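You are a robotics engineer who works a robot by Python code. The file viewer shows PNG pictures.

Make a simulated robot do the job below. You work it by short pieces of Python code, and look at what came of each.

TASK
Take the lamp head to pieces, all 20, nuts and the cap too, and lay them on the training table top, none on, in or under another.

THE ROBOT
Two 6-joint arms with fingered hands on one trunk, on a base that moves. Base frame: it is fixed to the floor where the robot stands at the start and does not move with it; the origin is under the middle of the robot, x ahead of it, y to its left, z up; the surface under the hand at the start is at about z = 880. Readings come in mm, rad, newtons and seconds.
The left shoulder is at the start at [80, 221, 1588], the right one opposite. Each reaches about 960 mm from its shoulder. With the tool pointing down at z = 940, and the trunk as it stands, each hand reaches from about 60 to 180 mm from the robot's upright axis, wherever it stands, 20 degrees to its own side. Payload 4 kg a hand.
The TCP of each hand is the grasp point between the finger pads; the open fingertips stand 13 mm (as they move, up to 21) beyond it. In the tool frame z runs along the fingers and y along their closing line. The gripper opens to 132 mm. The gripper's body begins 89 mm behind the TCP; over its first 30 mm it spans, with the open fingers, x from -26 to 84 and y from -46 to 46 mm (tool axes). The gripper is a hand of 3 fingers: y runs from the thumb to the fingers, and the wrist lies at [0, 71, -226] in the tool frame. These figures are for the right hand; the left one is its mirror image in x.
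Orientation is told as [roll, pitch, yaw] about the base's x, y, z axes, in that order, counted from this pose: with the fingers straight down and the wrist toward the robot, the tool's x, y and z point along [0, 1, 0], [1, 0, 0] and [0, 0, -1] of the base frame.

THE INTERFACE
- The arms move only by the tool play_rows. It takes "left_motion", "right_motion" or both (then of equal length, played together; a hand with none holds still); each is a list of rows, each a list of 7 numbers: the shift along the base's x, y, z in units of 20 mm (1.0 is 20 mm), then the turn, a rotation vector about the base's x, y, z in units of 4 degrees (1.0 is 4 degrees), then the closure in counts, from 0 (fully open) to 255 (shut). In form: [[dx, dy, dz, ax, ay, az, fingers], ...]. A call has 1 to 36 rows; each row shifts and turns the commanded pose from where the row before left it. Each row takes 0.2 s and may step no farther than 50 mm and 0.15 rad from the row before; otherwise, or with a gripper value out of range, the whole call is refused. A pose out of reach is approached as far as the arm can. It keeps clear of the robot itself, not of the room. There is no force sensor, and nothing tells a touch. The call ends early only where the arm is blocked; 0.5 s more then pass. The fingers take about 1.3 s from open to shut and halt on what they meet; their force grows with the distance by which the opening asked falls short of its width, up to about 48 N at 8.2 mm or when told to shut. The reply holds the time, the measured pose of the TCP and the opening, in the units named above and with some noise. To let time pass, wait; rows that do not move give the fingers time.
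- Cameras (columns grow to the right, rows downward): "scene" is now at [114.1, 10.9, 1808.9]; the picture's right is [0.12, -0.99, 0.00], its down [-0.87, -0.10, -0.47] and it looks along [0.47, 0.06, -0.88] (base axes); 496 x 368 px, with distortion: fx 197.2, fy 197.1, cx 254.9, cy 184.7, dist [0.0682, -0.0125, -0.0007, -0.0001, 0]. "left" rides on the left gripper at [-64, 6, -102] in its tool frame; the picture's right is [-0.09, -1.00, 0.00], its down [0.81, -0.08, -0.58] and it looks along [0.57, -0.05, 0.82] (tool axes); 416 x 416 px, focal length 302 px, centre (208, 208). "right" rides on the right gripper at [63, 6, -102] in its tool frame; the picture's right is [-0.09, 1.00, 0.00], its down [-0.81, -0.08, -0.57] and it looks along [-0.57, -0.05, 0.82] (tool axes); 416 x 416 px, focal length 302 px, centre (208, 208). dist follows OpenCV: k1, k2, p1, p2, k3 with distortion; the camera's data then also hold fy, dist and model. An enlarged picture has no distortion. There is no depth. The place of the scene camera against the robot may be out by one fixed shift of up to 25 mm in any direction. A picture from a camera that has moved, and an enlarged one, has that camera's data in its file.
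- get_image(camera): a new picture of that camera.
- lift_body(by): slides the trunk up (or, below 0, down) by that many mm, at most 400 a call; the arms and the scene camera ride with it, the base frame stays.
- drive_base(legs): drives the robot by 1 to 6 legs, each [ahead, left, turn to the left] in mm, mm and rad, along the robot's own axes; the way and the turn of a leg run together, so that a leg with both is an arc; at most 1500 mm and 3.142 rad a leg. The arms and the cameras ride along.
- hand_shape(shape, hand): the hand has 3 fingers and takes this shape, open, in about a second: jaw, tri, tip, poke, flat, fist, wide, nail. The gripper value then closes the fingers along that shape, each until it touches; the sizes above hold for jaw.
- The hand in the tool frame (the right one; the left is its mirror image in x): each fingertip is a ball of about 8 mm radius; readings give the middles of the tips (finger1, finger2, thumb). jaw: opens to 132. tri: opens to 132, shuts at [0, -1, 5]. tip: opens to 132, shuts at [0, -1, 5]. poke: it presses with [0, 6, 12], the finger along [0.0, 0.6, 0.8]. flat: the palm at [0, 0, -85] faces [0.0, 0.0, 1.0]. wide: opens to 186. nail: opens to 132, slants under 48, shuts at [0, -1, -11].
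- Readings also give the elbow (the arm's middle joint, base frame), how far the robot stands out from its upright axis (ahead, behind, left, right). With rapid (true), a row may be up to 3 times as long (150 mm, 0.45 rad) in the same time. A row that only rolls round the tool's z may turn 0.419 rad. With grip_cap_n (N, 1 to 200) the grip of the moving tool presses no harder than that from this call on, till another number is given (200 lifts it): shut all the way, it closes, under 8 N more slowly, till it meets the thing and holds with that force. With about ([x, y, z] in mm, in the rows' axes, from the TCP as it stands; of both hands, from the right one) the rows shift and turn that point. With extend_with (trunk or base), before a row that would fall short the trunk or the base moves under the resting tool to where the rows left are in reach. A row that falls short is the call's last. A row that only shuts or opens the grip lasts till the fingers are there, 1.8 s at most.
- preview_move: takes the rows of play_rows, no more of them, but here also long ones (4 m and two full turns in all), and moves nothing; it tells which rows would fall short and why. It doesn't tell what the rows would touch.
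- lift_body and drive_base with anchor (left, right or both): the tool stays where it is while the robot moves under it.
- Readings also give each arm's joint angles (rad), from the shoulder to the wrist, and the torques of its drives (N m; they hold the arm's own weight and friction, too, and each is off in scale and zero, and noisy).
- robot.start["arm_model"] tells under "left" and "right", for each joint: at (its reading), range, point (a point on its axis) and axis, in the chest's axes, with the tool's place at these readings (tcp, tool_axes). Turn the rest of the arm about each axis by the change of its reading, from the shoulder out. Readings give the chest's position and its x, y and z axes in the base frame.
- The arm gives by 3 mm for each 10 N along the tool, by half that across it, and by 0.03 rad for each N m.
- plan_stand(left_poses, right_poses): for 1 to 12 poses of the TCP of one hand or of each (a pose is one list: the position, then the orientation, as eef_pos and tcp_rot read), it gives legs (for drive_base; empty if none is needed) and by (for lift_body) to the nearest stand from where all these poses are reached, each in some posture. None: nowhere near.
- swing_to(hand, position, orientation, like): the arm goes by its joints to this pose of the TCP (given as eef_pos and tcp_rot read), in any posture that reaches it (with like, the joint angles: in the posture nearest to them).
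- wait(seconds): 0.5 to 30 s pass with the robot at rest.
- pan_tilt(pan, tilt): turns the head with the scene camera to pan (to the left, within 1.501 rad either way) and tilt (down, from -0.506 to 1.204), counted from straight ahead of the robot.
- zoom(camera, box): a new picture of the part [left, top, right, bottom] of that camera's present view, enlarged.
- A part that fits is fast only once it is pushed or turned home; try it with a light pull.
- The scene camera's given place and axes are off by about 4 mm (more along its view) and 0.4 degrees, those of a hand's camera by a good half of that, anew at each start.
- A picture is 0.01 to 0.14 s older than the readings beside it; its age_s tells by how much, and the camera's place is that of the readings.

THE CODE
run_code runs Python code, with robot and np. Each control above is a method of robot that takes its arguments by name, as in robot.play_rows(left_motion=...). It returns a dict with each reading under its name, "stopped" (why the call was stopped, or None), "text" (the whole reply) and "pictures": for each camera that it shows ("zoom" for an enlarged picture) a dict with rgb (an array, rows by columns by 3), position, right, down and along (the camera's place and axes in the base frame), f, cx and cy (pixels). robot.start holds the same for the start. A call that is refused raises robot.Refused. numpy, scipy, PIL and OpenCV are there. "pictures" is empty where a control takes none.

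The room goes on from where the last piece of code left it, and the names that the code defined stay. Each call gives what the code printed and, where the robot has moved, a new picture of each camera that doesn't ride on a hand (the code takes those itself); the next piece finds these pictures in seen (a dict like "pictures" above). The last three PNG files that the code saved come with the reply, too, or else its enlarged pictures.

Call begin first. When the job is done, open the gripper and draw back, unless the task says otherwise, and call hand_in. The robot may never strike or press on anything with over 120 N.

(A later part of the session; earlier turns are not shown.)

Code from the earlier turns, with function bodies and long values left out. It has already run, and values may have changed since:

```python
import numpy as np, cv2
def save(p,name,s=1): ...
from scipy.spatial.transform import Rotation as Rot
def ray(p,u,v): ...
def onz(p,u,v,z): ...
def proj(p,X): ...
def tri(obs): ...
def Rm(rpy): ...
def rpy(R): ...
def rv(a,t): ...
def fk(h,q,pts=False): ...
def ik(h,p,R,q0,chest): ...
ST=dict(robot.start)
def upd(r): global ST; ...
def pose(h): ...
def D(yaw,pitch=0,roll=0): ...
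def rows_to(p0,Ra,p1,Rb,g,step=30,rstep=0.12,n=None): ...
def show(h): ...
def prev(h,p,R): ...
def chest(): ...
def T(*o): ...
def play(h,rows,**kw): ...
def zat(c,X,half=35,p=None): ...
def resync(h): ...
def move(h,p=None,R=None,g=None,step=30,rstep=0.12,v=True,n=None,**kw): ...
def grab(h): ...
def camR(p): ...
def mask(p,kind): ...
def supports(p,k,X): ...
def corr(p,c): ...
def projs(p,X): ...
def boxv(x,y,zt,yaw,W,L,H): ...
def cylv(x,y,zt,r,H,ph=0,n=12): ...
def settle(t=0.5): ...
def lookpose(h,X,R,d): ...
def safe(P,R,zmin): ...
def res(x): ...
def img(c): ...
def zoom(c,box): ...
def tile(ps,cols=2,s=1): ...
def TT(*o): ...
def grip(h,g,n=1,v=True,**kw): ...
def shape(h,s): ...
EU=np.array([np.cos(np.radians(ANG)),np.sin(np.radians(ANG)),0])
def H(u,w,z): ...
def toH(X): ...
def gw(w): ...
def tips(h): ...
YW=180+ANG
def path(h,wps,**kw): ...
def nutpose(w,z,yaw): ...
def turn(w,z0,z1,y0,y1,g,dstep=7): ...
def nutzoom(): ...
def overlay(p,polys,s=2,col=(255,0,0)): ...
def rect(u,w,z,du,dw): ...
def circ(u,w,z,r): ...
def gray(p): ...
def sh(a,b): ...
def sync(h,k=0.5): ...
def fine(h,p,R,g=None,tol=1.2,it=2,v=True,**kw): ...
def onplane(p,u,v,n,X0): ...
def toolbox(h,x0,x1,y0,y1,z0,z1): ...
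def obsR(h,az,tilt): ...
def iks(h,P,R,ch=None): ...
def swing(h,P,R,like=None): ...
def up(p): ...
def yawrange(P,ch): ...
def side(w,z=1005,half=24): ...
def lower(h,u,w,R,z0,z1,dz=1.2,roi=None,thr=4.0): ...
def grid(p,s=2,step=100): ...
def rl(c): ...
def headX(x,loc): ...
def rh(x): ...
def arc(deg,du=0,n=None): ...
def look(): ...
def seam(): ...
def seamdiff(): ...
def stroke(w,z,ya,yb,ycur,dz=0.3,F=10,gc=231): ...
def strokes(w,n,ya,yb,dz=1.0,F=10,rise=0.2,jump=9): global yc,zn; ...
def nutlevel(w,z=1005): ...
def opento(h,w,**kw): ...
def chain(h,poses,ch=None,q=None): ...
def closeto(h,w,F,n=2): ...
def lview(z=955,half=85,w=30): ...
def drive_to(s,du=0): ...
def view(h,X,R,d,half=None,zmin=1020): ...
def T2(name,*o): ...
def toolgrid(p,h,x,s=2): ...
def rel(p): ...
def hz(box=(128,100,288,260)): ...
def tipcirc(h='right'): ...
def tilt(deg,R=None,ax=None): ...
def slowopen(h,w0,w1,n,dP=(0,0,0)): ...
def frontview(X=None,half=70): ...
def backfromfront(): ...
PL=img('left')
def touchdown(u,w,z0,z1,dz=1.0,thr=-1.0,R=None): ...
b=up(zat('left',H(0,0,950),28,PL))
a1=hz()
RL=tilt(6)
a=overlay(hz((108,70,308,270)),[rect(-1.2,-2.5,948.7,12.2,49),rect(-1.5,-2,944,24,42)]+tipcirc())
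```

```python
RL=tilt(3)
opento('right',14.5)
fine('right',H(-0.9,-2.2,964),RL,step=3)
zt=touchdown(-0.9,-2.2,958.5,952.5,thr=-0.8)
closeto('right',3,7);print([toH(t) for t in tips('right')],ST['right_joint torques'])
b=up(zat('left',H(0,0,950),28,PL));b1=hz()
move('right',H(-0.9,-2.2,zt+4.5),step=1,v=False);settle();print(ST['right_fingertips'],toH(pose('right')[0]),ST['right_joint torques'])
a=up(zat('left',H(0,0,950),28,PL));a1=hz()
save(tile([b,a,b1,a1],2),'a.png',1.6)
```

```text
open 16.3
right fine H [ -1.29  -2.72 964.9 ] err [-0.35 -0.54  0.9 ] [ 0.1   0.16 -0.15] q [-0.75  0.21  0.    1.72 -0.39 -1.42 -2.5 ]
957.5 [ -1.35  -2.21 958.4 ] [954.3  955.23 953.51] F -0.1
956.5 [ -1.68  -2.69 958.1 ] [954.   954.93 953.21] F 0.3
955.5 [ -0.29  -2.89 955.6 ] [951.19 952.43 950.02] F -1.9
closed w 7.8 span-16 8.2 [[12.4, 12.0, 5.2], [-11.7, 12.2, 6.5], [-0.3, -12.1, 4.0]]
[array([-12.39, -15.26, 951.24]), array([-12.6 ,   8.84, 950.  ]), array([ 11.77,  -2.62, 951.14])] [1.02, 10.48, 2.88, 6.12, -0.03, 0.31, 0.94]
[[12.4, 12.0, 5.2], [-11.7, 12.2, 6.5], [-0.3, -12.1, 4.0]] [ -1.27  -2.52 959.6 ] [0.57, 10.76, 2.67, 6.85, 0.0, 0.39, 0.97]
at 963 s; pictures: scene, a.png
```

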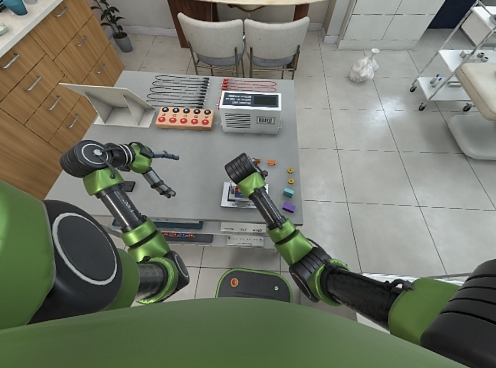

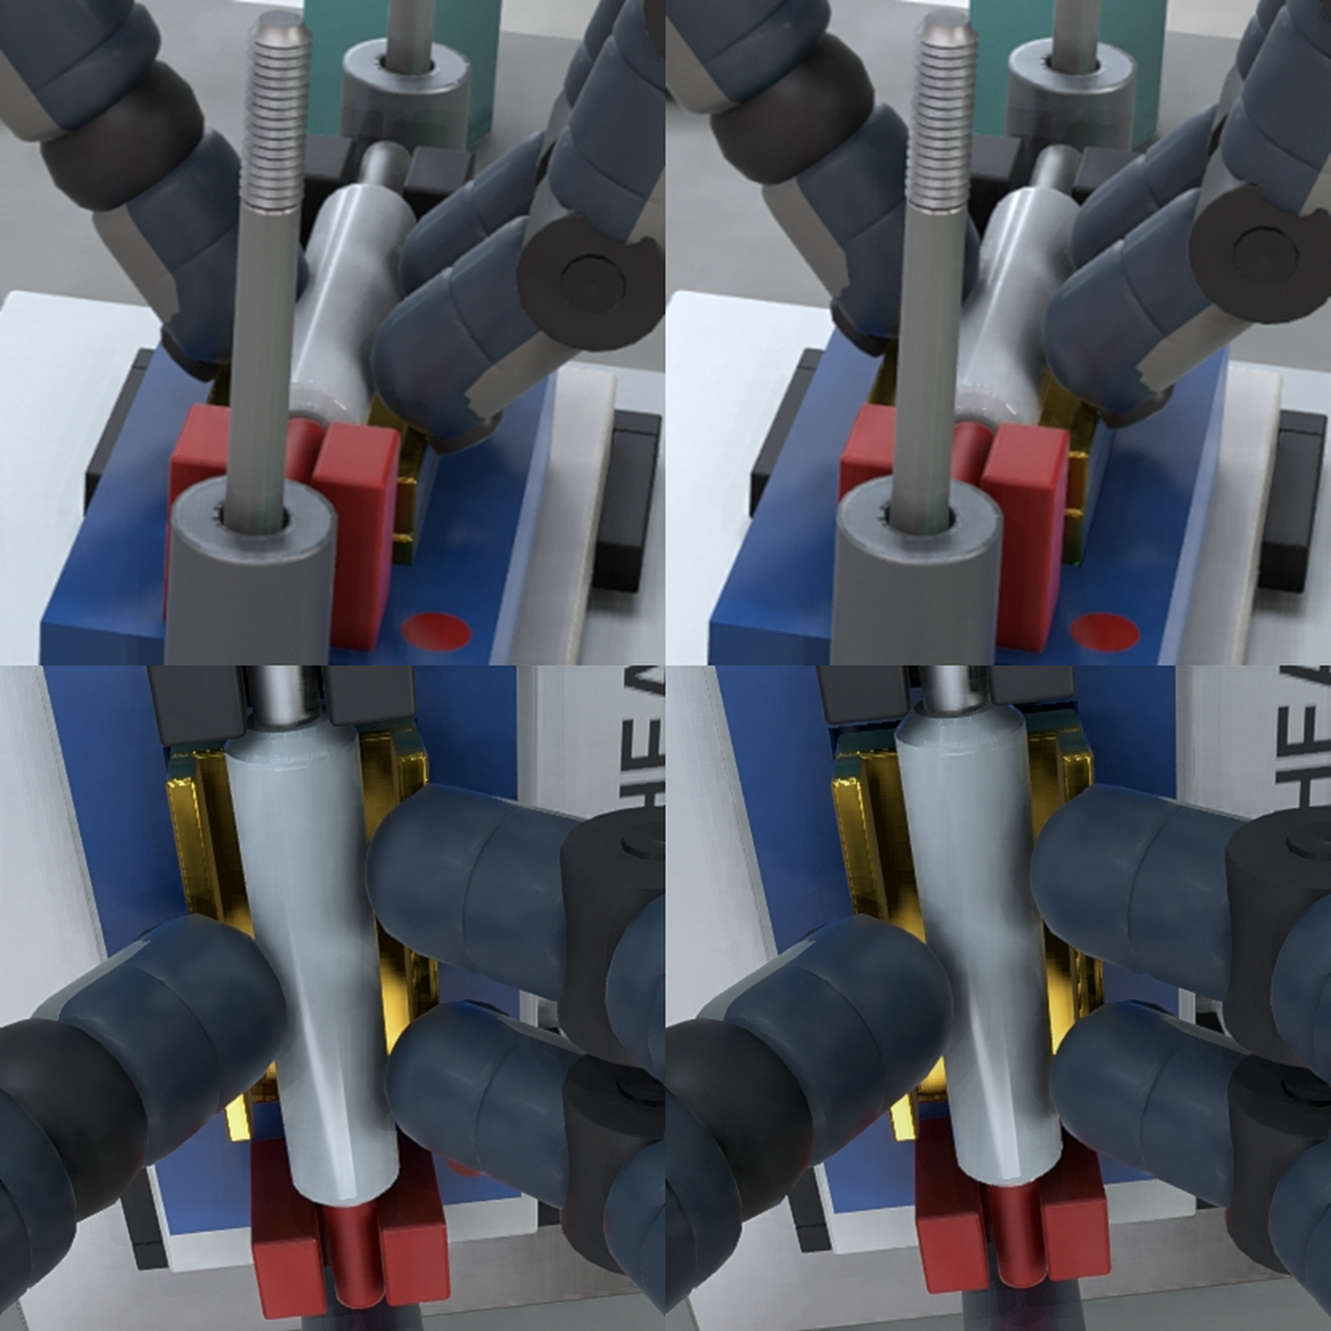

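```python
ss=[];hs_=[]
for z in (962,964,966,968):
    move('right',H(-0.9,-2.2,z),step=1,v=False);settle();print(z,ST['right_fingertips'],toH(pose('right')[0]),np.array(ST['right_joint torques'])[[1,3]])
    ss.append(up(zat('left',H(0,0,950),30,PL)));hs_.append(hz((118,60,298,280)))
    if ST['right_joint torques'][1]>12.6: break
save(tile(ss+hs_,len(ss)),'a.png',1.1)
```

```text
962 [[12.4, 12.0, 5.2], [-11.7, 12.2, 6.5], [-0.3, -12.1, 4.0]] [ -1.19  -2.73 961.9 ] [10.96  6.57]
964 [[12.4, 12.0, 5.2], [-11.7, 12.2, 6.5], [-0.3, -12.1, 4.0]] [ -1.19  -2.73 963.7 ] [10.86  6.86]
966 [[12.4, 12.0, 5.2], [-11.7, 12.2, 6.5], [-0.3, -12.1, 4.0]] [ -1.11  -3.13 964.6 ] [10.57  6.83]
968 [[12.4, 12.0, 5.2], [-11.7, 12.2, 6.5], [-0.3, -12.1, 4.0]] [ -0.79  -4.26 967.4 ] [10.8   6.95]
at 968 s; pictures: scene, a.png
```

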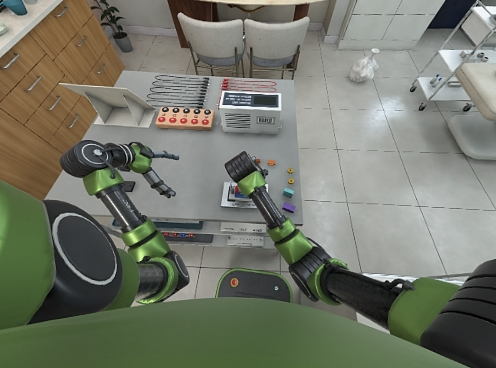

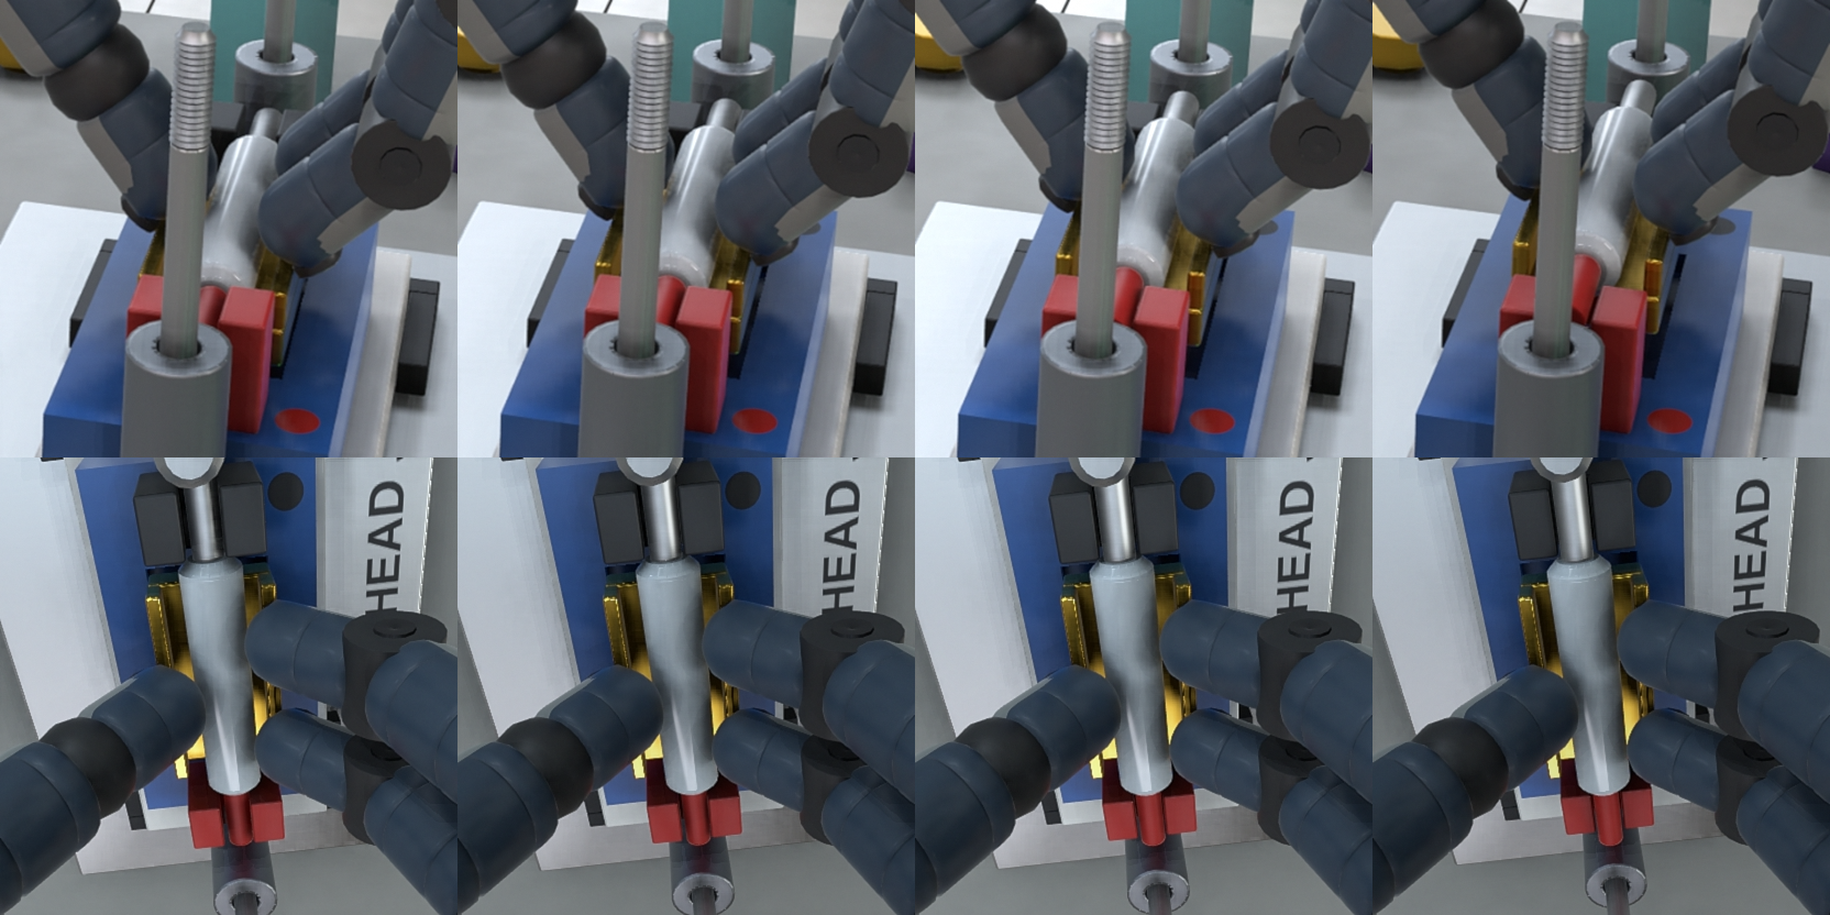

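```python
move('right',H(-0.9,-2.2,995),step=3,v=False);a=up(zat('left',H(0,0,970),40,PL))
RL2=Rot.from_rotvec([0,0,np.radians(10)]).as_matrix()@RL
q=chain('right',[(H(112,-5,995),RL2),(H(112,-5,903),RL2)])
chain('right',[(H(112,-5,893),D(112)),(H(112,-5,950),D(112))],q=q)
move('right',H(70,-2.2,995),step=5,v=False)
move('right',H(112,-5,960),RL2,step=5,v=False);b=hz((118,60,298,280))
move('right',H(112,-5,920),RL2,step=6,v=False)
lower('right',112,-5,RL2,909,899,roi=(170,130,240,250))
c=up(zat('left',H(112,-5,890),35,PL))
save(tile([a,b,hz((118,60,298,280)),c],4),'a.png',1.1)
```

```text
[112.  -5. 995.] 194 [-0.59  0.47  0.    1.43 -0.22 -1.29 -2.8 ] OK
[112.  -5. 903.] 194 [-0.59  0.44  0.    1.19 -0.24 -1.04 -2.73] OK
[112.  -5. 893.] 112 [-0.67  0.74  0.    0.64 -0.66 -1.61 -1.23] OK
[112.  -5. 950.] 112 [-0.67  0.69  0.    0.91 -0.68 -1.78 -1.37] OK
['z907.8 e0.4 dt0.2 d3.0', 'z906.6 e1.4 dt0.1 d3.4', 'z905.4 e2.5 dt-2.1 d3.2']
at 982 s; pictures: scene, a.png
```

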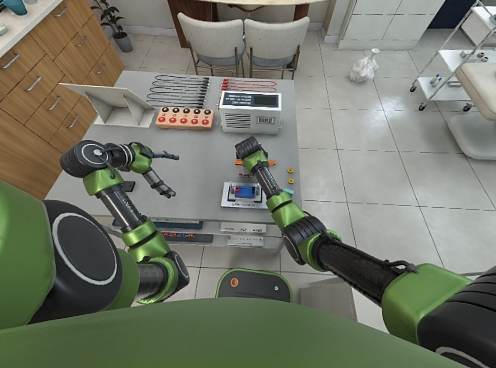

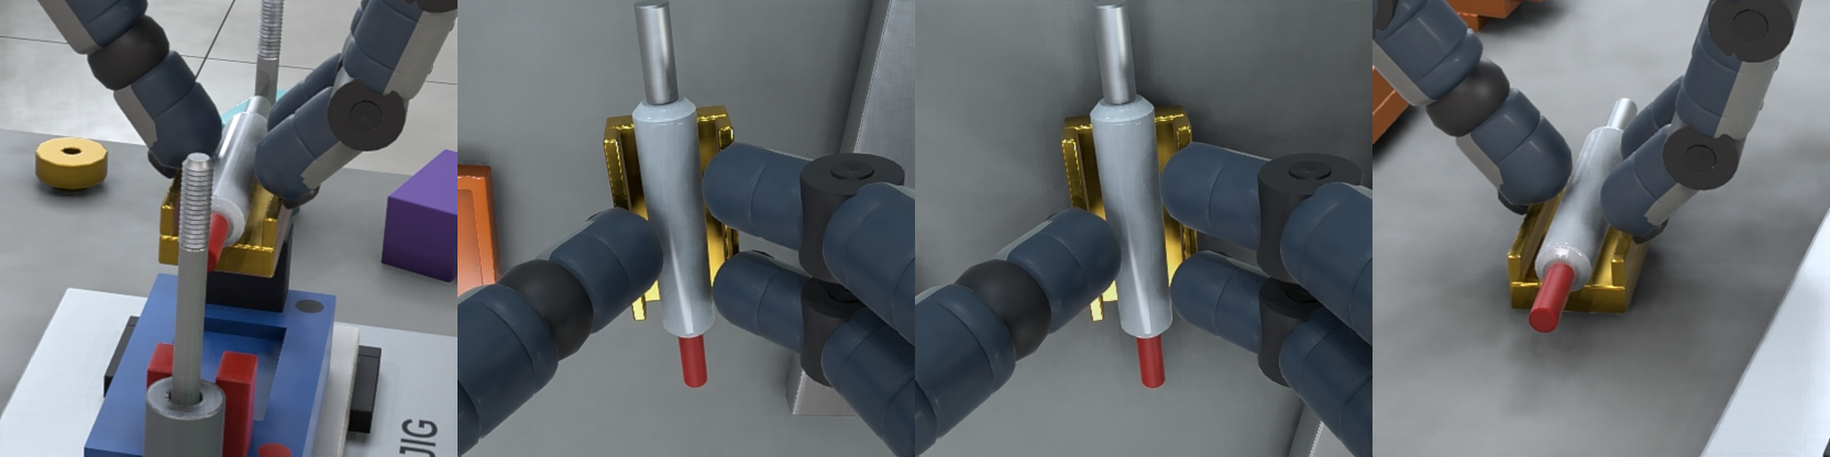

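```python
move('right',H(112,-5,906.6),v=False)
opento('right',30);sync('right',0.3)
move('right',H(112,-5,930),step=6,v=False)
move('right',H(112,-25,965),D(190),step=10,g=gw(100),v=False,grip_cap_n=20);settle();p=img('right');W1=zat('right',H(112,-5,890),85,p)
move('right',H(105,-5,1000),D(150),v=False)
move('right',H(105,-5,960),D(112),v=False);settle();p=img('right');W2=zat('right',H(112,-5,890),100,p)
PL=img('left');W3=up(zat('left',H(112,-5,890),30,PL))
save(tile([grid(W1),grid(W2),grid(W3)]),'a.png')
```

```text
open 30.5
at 991 s; pictures: scene, a.png
```

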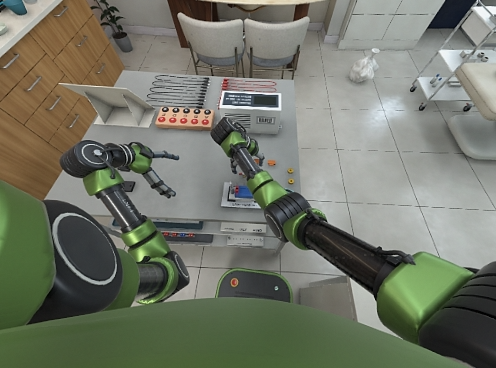

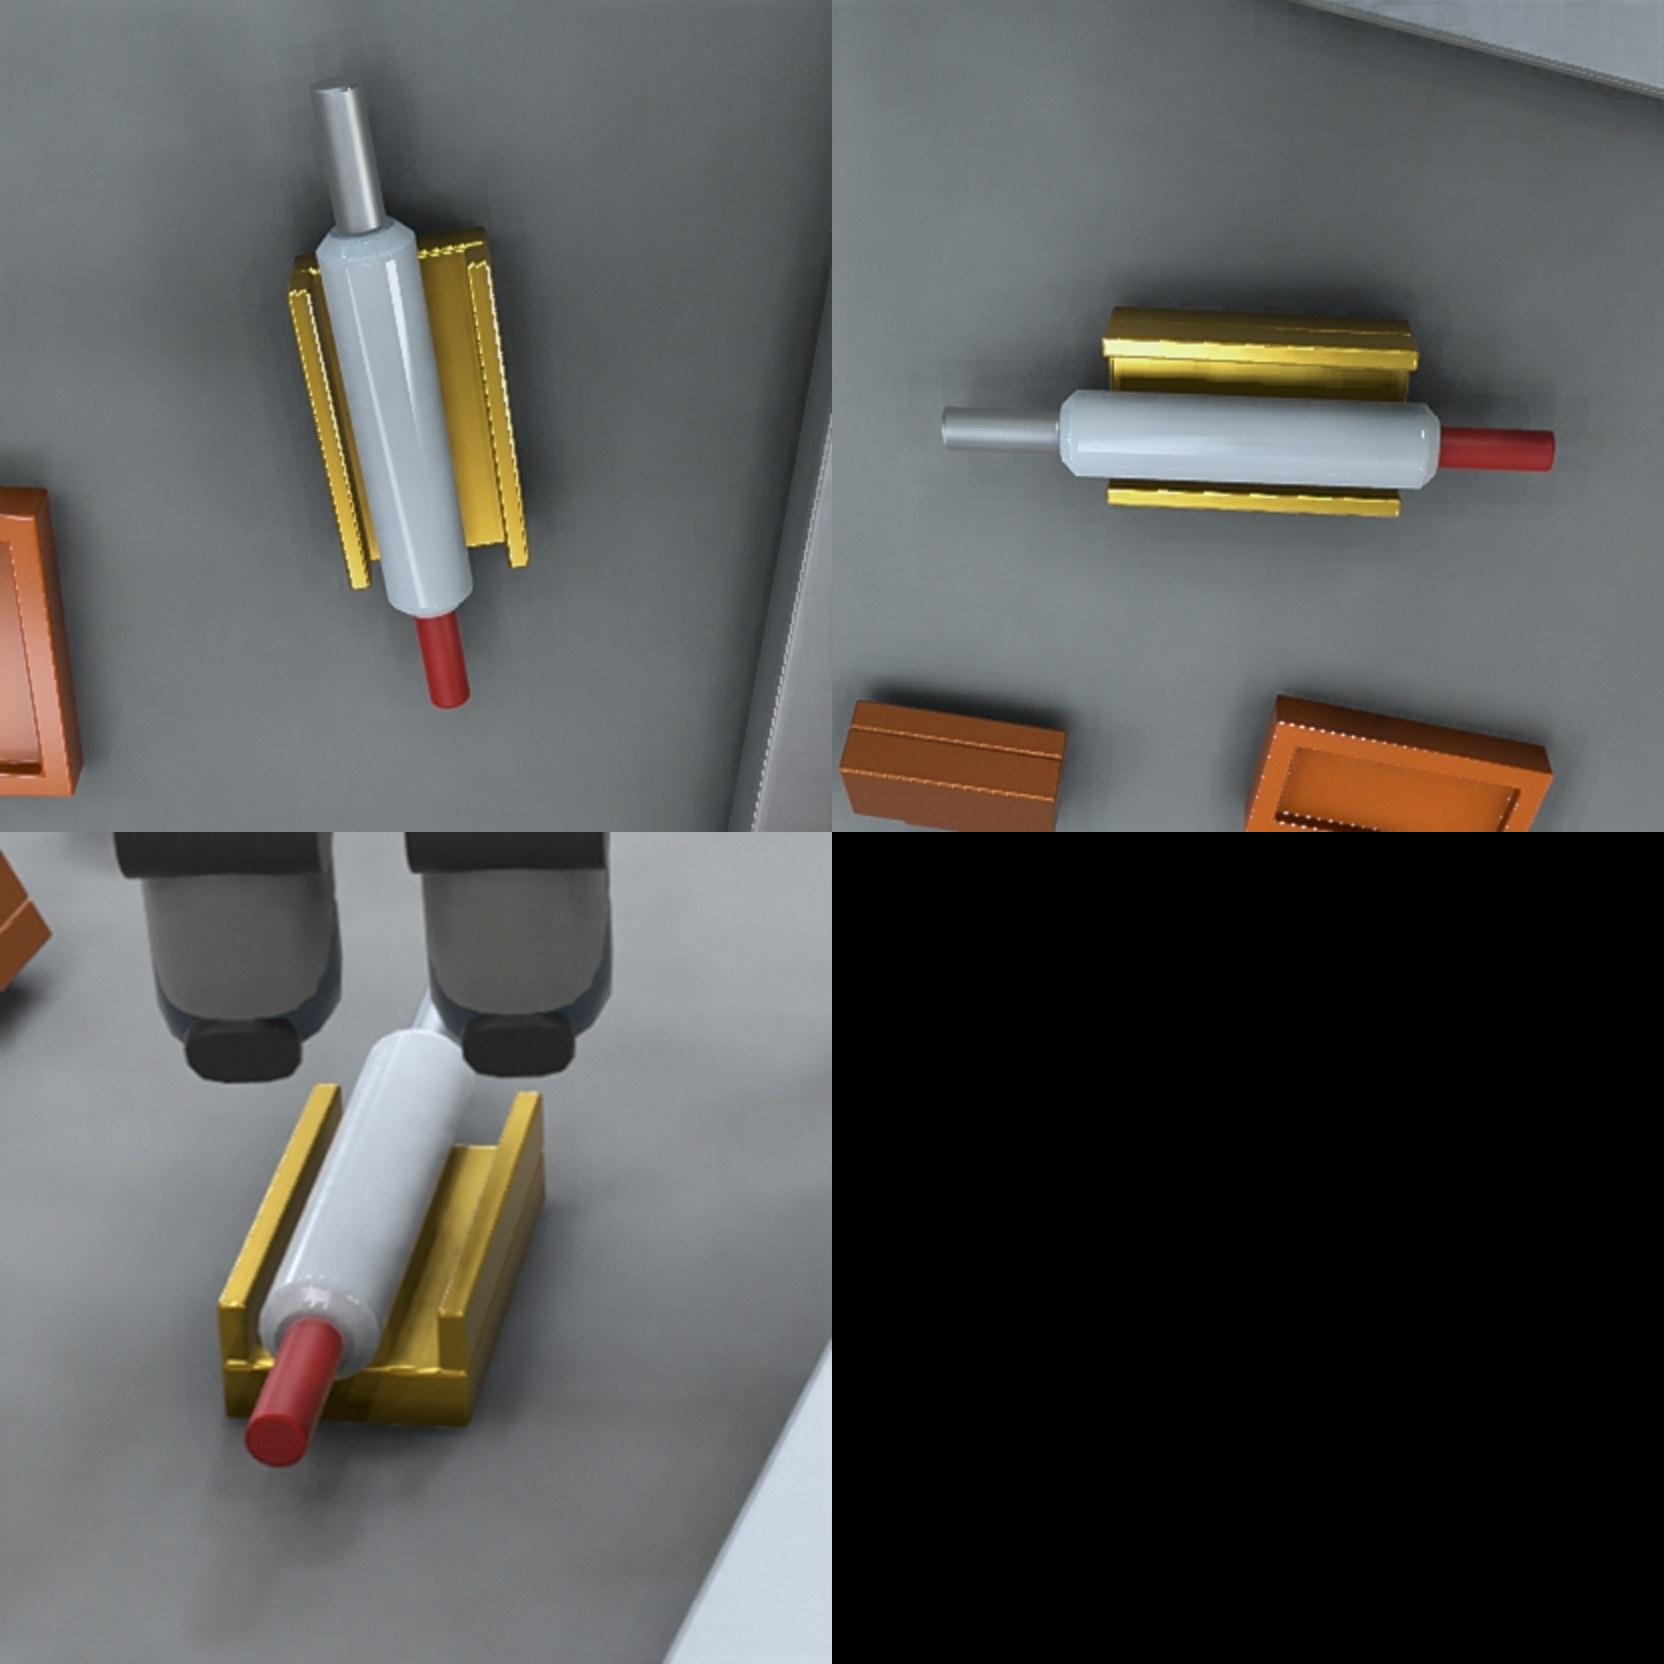

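```python
E1=T2('silver',(W1,335,87),(W2,946,426));E2=T2('red',(W1,449,695),(W2,1550,451))
T2('red3',(W1,449,695),(W2,1550,451),(W3,277,1440))
for z in (891.5,893):
    print(z,[toH(onz(p,(u%832)/2,v/2,z)) for p,u,v in[(W1,335,87),(W2,946,426),(W1,449,695),(W2,1550,451)]])
T2('wall',(W1,491,263),(W2,1104,341));T2('wall2',(W1,527,565),(W2,1417,353));T2('filter',(W1,47,490),(W2,1277,698))
print(ST['right_fingertips'],ST['right_width'])
```

```text
silver [121.73 -46.55 893.41] [0.1, 0.1]
red [106.41  38.2  892.54] [0.2, 0.2]
red3 [106.84  37.11 895.23] [0.9, 1.3, 1.8]
891.5 [array([121.92, -45.99, 891.5 ]), array([122.5 , -46.97, 891.5 ]), array([106.25,  38.76, 891.5 ]), array([106.95,  38.71, 891.5 ])]
893 [array([121.85, -46.34, 893.  ]), array([121.81, -46.71, 893.  ]), array([106.32,  37.69, 893.  ]), array([106.4 ,  38.21, 893.  ])]
wall [103.67 -26.89 895.19] [0.4, 0.4]
wall2 [ 96.47  15.07 894.1 ] [0.1, 0.1]
filter [163.87  11.2  882.14] [0.4, 0.4]
[[11.8, 57.1, 6.1], [-11.9, 58.0, 4.9], [0.5, -58.5, 3.6]] 100.8
at 991 s; pictures: none, as the robot has not moved
```

```python
E1=H(121.8,-46.5,893);E2=H(106.4,38.1,893);ax=(E2-E1)/np.linalg.norm(E2-E1);Mid=(E1+E2)/2
psi=np.degrees(np.arctan2(ax[1],ax[0]))+6.76;RE=D(psi);PE=Mid-RE@np.array([-6,-0.5,4.4])+[0,0,0.6]
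print(psi,toH(PE))
opento('right',96)
fine('right',PE+[0,0,25],RE,step=10)
fine('right',PE,RE,step=5,tol=1.0,it=3);print([toH(t) for t in tips('right')],ST['right_joint torques'])
def lineax(): return [np.array([E1-20*ax,E2+20*ax]),E1,E2]
pa=rel(img('right'));za=rel(zat('right',E1,55,pa));zb=rel(zat('right',E2,55,pa))
save(tile([overlay(pa,lineax()+tipcirc()),grid(up(zat('left',H(107,30,895),30,PL))),overlay(za,lineax()+tipcirc()+list(tips('right'))),overlay(zb,lineax()+tipcirc()+list(tips('right')))]),'a.png',0.9)
```

```text
110.91676570710315 [108.22  -5.48 898.  ]
open 95.1
right fine H [107.43  -6.21 921.4 ] err [-0.74 -0.78 -1.6 ] [ 0.01 -0.18  0.01] q [-0.68  0.67  0.    0.87 -0.67 -1.75 -1.31]
right fine H [108.67  -7.09 897.4 ] err [ 0.56 -1.58 -0.6 ] [-0.25  0.33  0.06] q [-0.68  0.7   0.    0.74 -0.66 -1.67 -1.25]
[array([ 80.95,  42.95, 892.47]), array([103.41,  49.88, 892.31]), array([124.93, -61.63, 893.12])] [1.0, 16.98, 2.42, 6.0, -0.25, -0.27, 0.99]
at 1001 s; pictures: scene, a.png
```

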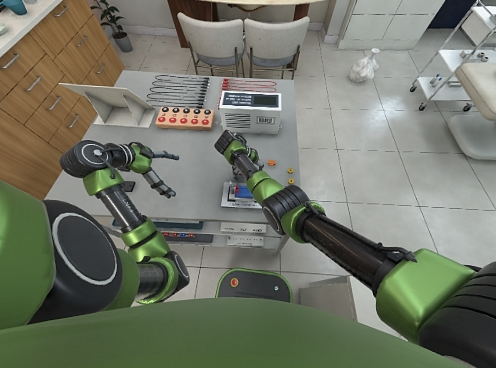

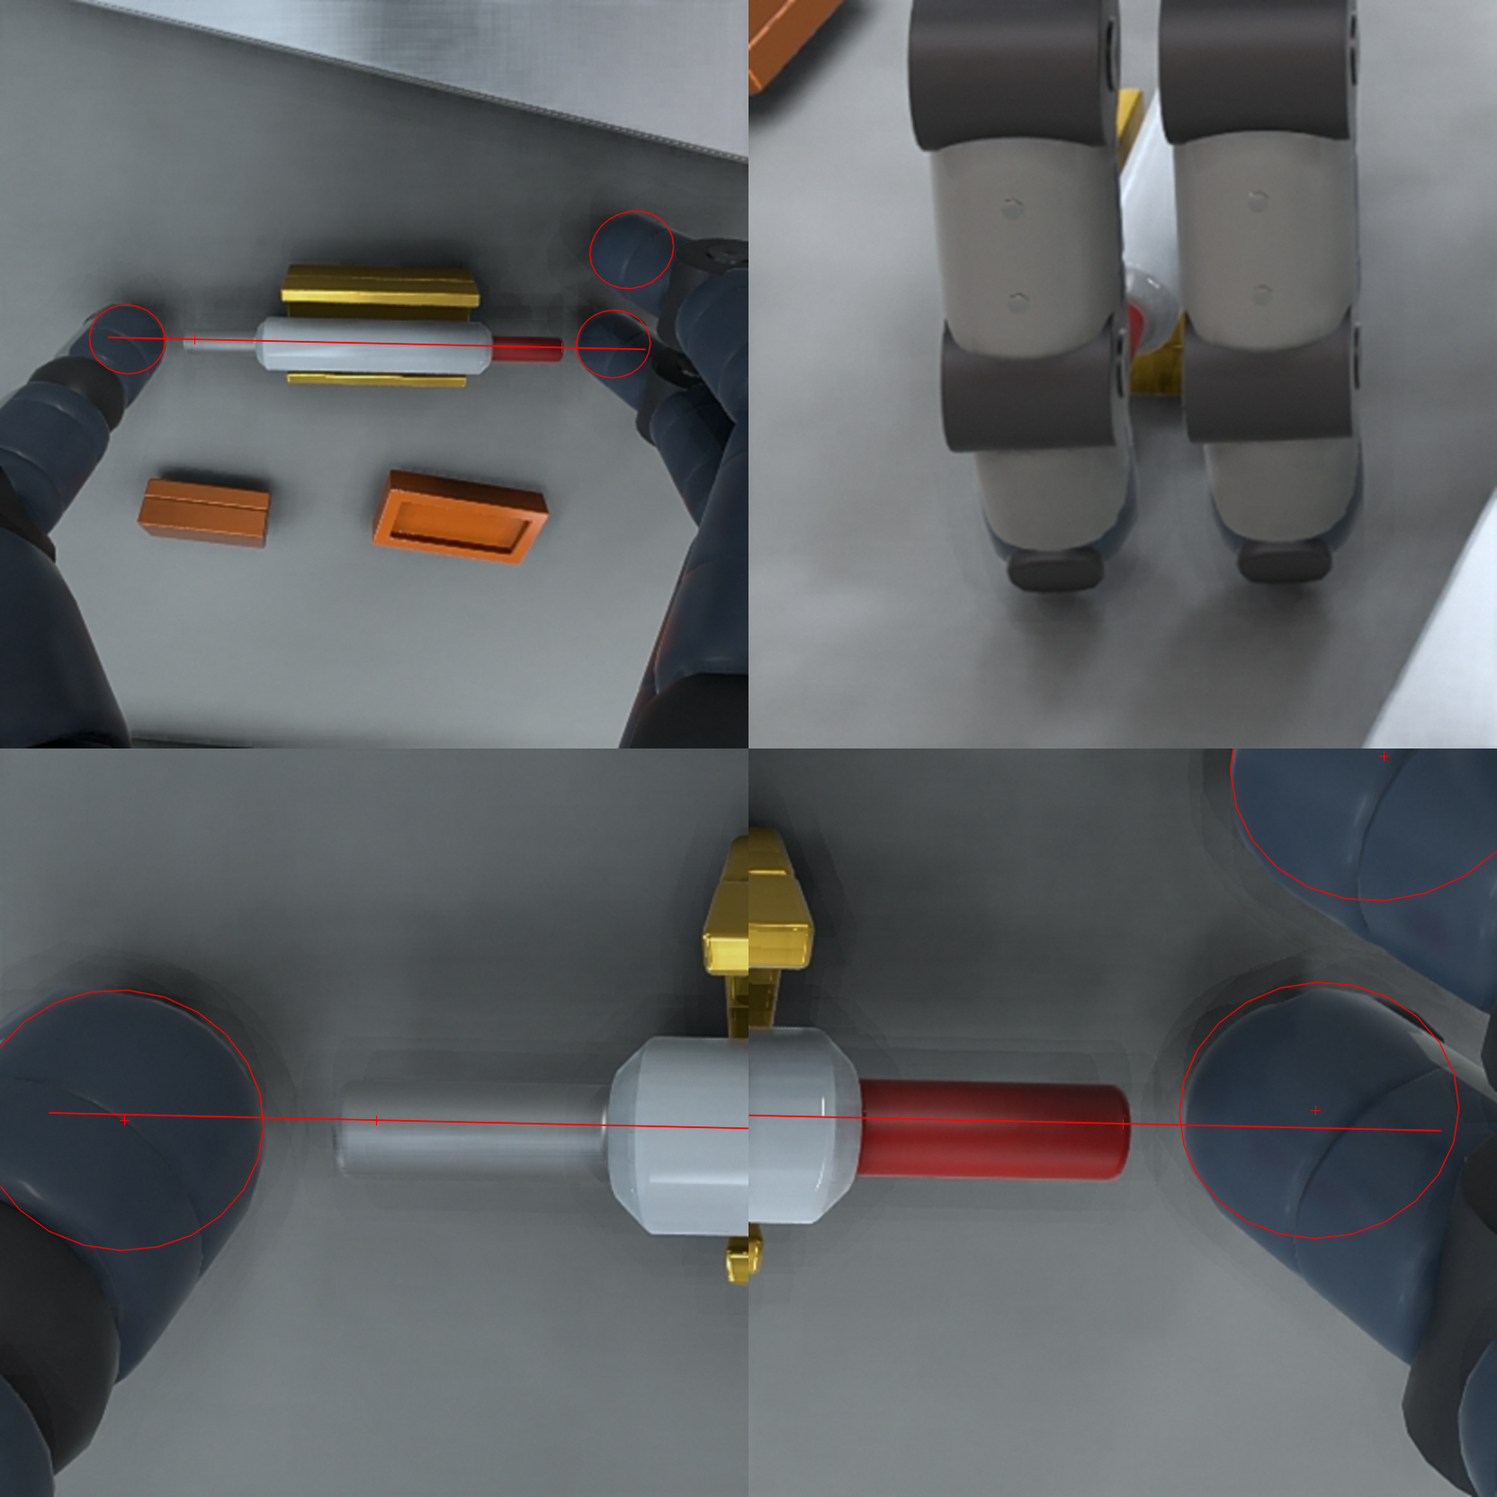

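```python
move('right',PE+[0,0,1.0]+0.4*EU,RE,v=False);settle()
closeto('right',81,4);print([toH(t) for t in tips('right')])
pa=rel(img('right'))
move('right',PE+[0,0,7]+0.4*EU,RE,step=1.5,v=False);settle();print(ST['right_fingertips'])
pb=rel(img('right'))
save(tile([overlay(pa,list(tips('right'))[:0]),overlay(pb,list(tips('right')))]),'a.png',0.9)
```

```text
closed w 79.4 span-16 82.5 [[12.3, 46.9, 5.2], [-11.8, 50.0, 4.1], [0.9, -50.0, 4.6]]
[array([ 83.17,  35.67, 892.39]), array([105.29,  45.74, 893.32]), array([122.62, -53.56, 893.11])]
[[12.3, 46.9, 5.2], [-11.8, 50.0, 4.1], [0.9, -50.0, 4.6]]
at 1006 s; pictures: scene, a.png
```

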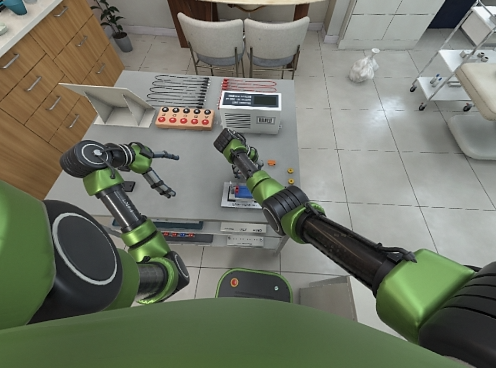

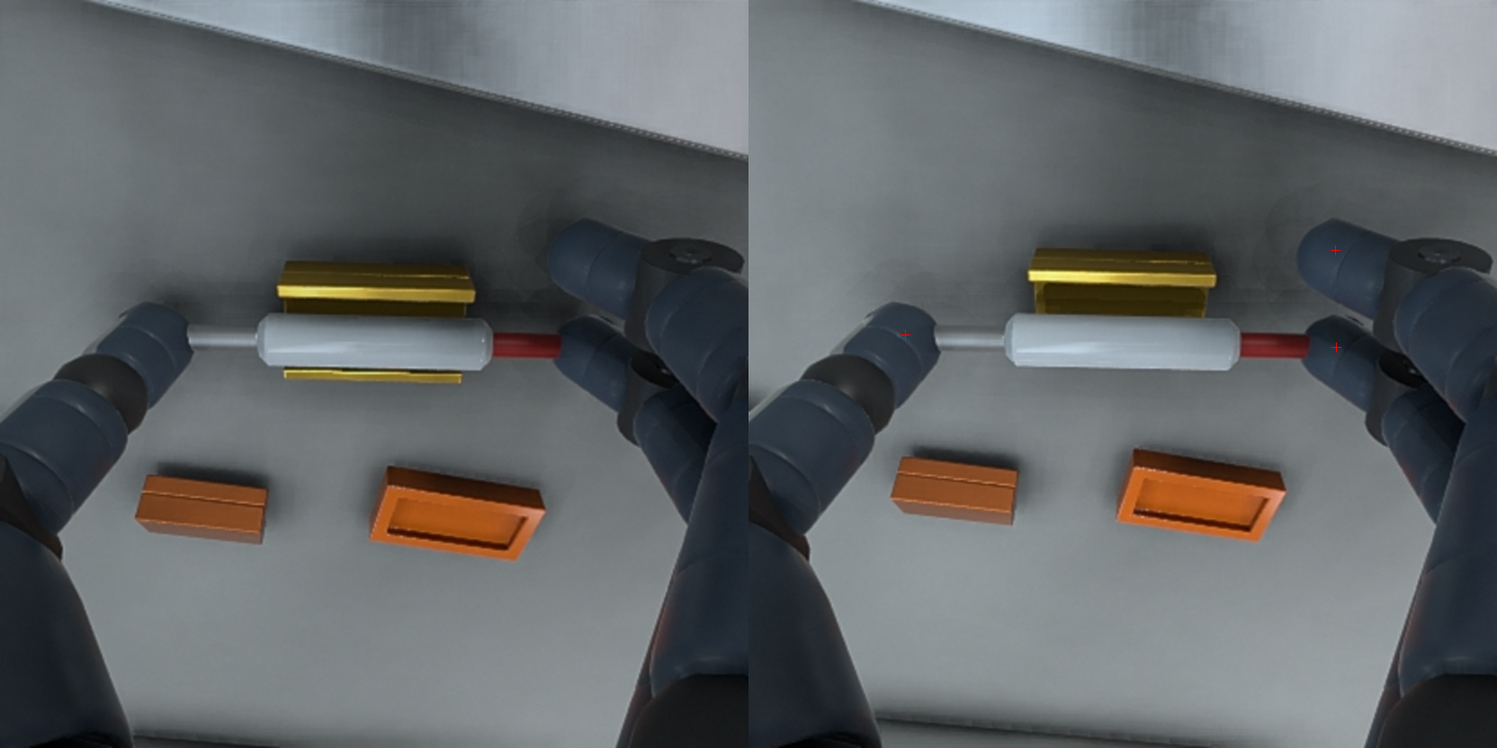

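```python
RE2=D(103)
chain('right',[(H(112,-107,925),RE2),(H(112,-107,892),RE2)])
move('right',PE+[0,0,24],RE,step=3,v=False)
move('right',H(112,-107,922),RE2,step=8,v=False)
fine('right',H(112,-107,900),RE2,step=5)
zt=touchdown(112,-107,897,889,thr=-0.7)
PL=img('left');a=up(zat('left',H(115,-107,890),30,PL));b=img('right')
save(tile([a,b]),'a.png',1.6)
```

```text
[ 112. -107.  925.] 103 [-0.52  0.54  0.    1.09 -0.68 -1.81 -1.39] OK
[ 112. -107.  892.] 103 [-0.52  0.55  0.    0.98 -0.67 -1.73 -1.32] OK
right fine H [ 112.42 -106.57  899.9 ] err [ 0.39  0.46 -0.1 ] [ 0.05 -0.22 -0.1 ] q [-0.52  0.53  0.    1.05 -0.68 -1.76 -1.34]
896.0 [ 111.8  -106.73  895.8 ] [890.53 891.77 891.19] F 0.2
895.0 [ 111.7  -106.72  894.1 ] [888.83 890.07 889.49] F 0.3
894.0 [ 110.39 -106.93  893.5 ] [888.39 889.6  888.75] F -1.0
893.0 [ 110.49 -106.94  893.2 ] [888.19 889.4  888.35] F -3.1
at 1021 s; pictures: scene, a.png
```

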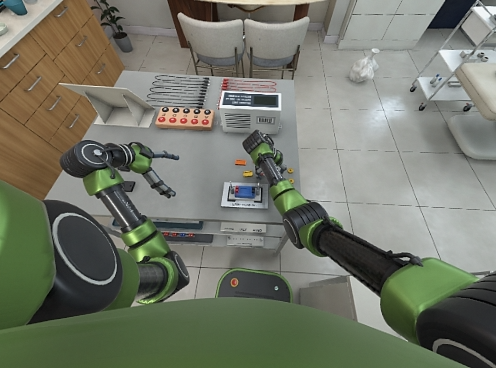

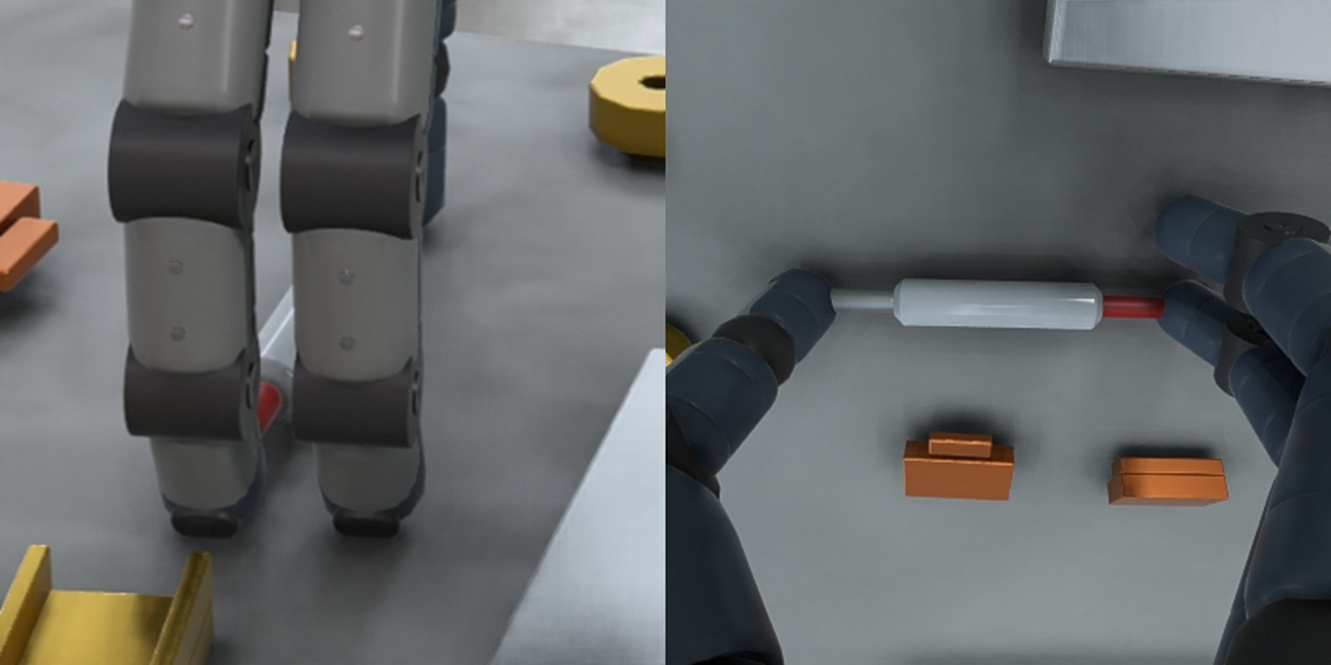

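```python
move('right',H(112,-107,894),v=False)
slowopen('right',81,96,12);settle(1.0);a=img('right');settle(2.0);b=img('right')
sync('right',0.3);move('right',H(112,-107,935),step=6,v=False);c=img('right');settle(3);d=img('right')
save(tile([a,b,c,d],4),'a.png',1.1)
```

```text
at 1032 s; pictures: scene, a.png
```

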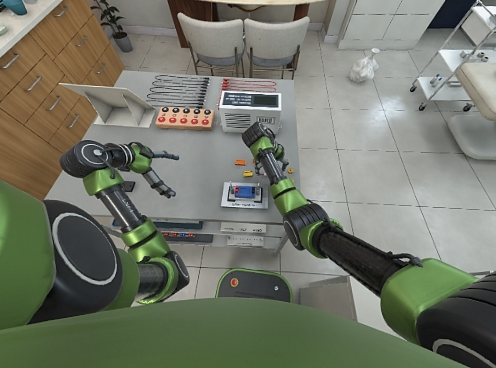

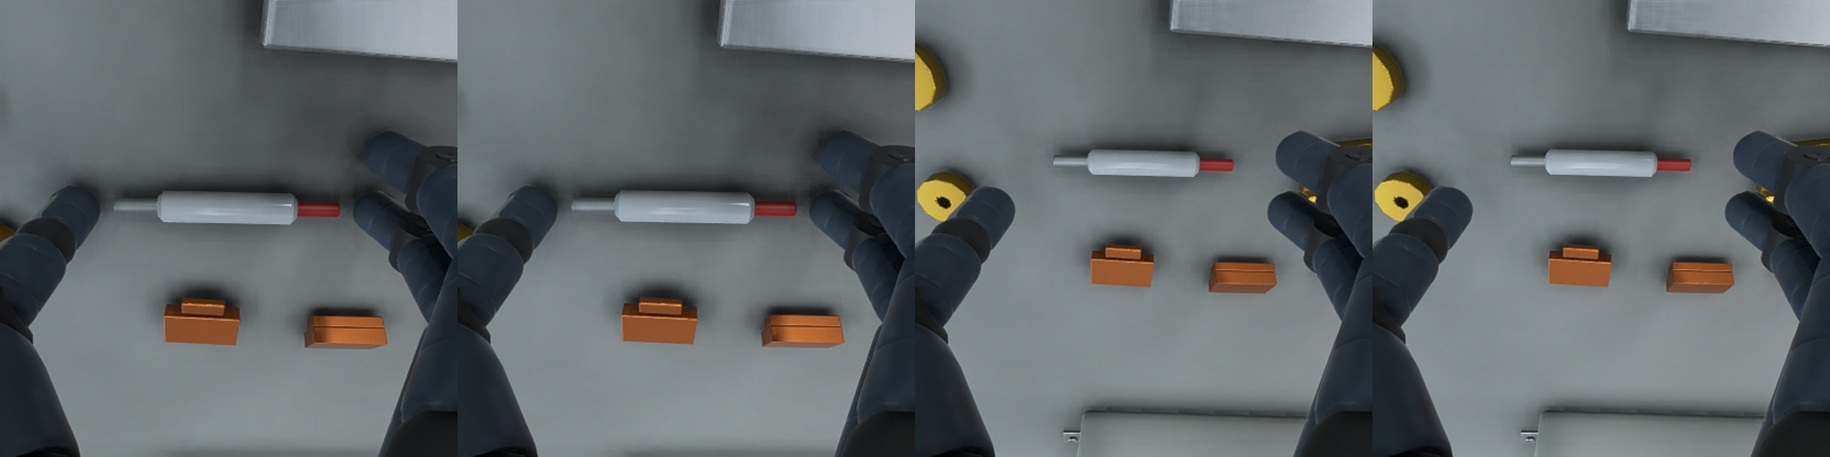

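```python
move('right',H(112,-90,985),D(135),v=False)
move('right',H(90,-60,1045),D(YW),g=gw(34),v=False)
fine('right',H(-1.5,-35.8,1035),D(YW))
fine('right',H(-1.5,-35.8,972),D(YW),step=10);PL=img('left')
MH=[rect(-1.5,-35.8,953.8,22,11.5),rect(-1.5,32.5,953.8,22,11.5),rect(-1.5,-1.5,933.8,45.3,83.5)]
save(tile([overlay(hz((98,70,318,330)),MH+tipcirc()),grid(up(zat('left',H(0,-10,945),40,PL)))]),'a.png')
```

```text
right fine H [  -2.88  -35.39 1034.1 ] err [-1.4   0.32 -0.9 ] [-0.    0.06 -0.02] q [-0.71  0.2   0.    1.95 -0.39 -1.55 -2.62]
right fine H [ -0.34 -36.46 970.1 ] err [ 1.2  -0.58 -1.9 ] [-0.    0.06 -0.02] q [-0.7   0.13  0.    1.83 -0.4  -1.39 -2.55]
at 1045 s; pictures: scene, a.png
```

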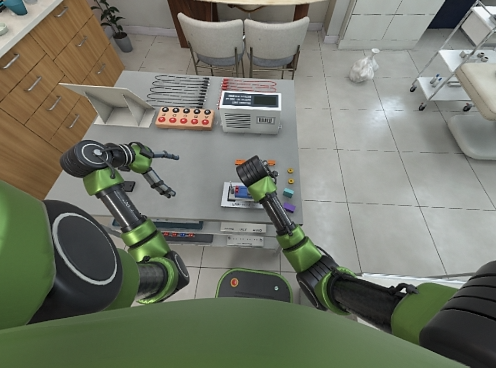

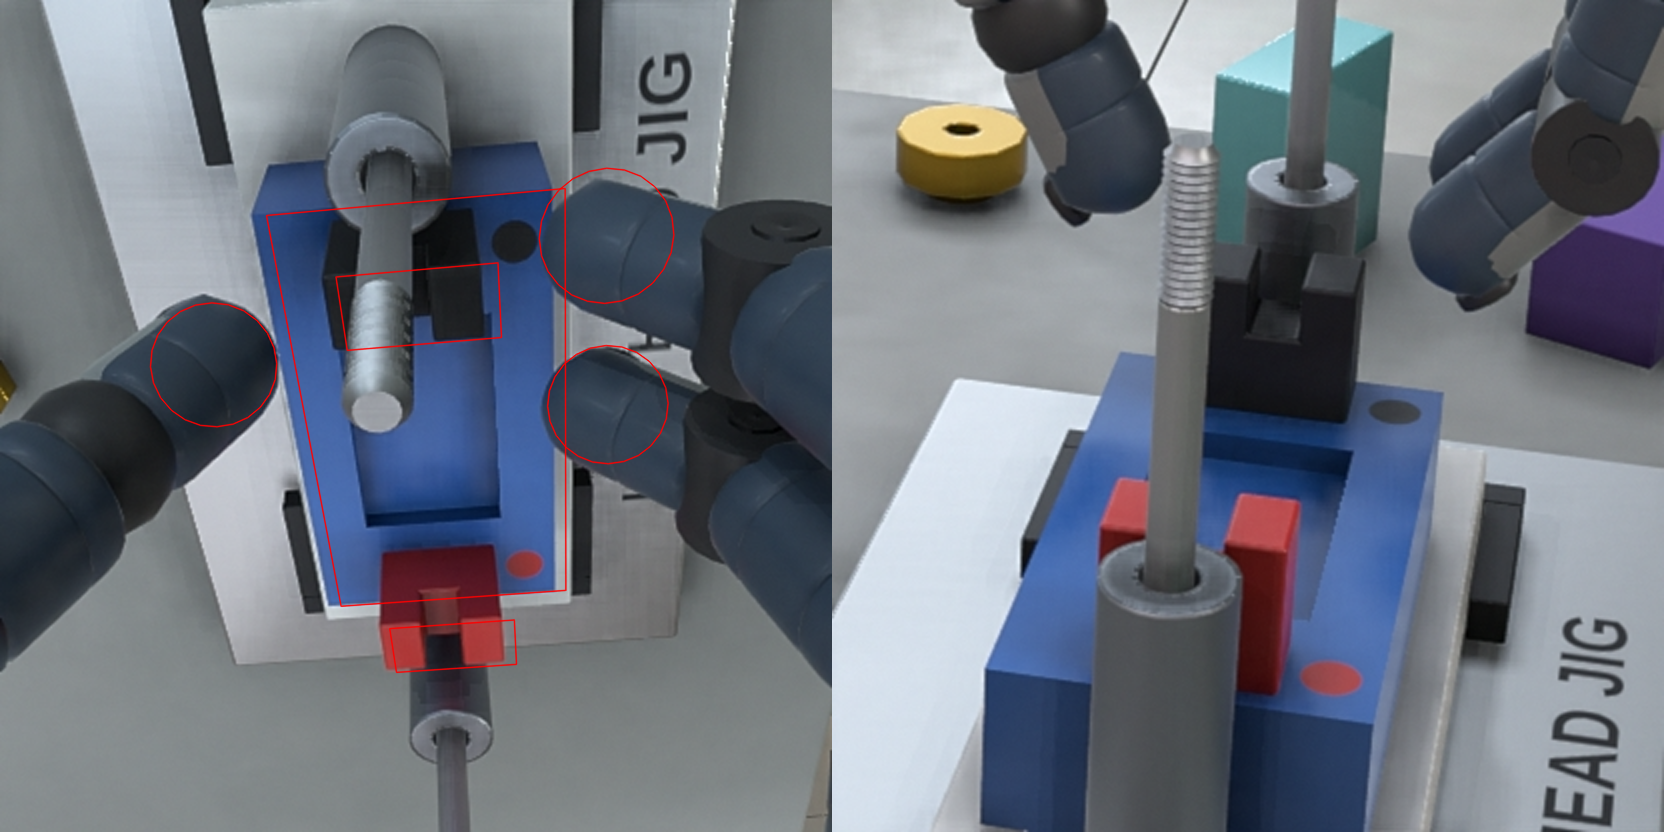

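```python
fine('right',H(0.8,-35.8,951),D(YW),step=5)
a=overlay(hz(),[rect(0,-35.8,953.8,22,11.5)]+tipcirc())
closeto('right',11,6);b=up(zat('left',H(0,-30,945),30,PL))
move('right',H(0.8,-35.8,956),step=1.2,v=False);settle();print(ST['right_fingertips'],toH(pose('right')[0]),ST['right_joint torques'])
c=up(zat('left',H(0,-30,945),30,PL))
save(tile([a,grid(hz()),grid(b),grid(c)]),'a.png',0.8)
```

```text
right fine H [ -1.21 -35.9  950.2 ] err [-2.   -0.23 -0.8 ] [-0.    0.06 -0.02] q [-0.7   0.12  0.    1.79 -0.4  -1.33 -2.52]
closed w 16.1 span-16 14.8 [[11.8, 12.9, 4.6], [-11.4, 16.7, 4.9], [-0.5, -16.0, 4.5]]
[[11.3, 13.2, 5.1], [-11.4, 16.7, 4.9], [-0.5, -16.0, 4.5]] [  1.11 -34.25 956.5 ] [0.35, 9.85, 2.51, 6.79, -0.08, 0.55, 0.89]
at 1053 s; pictures: scene, a.png
```

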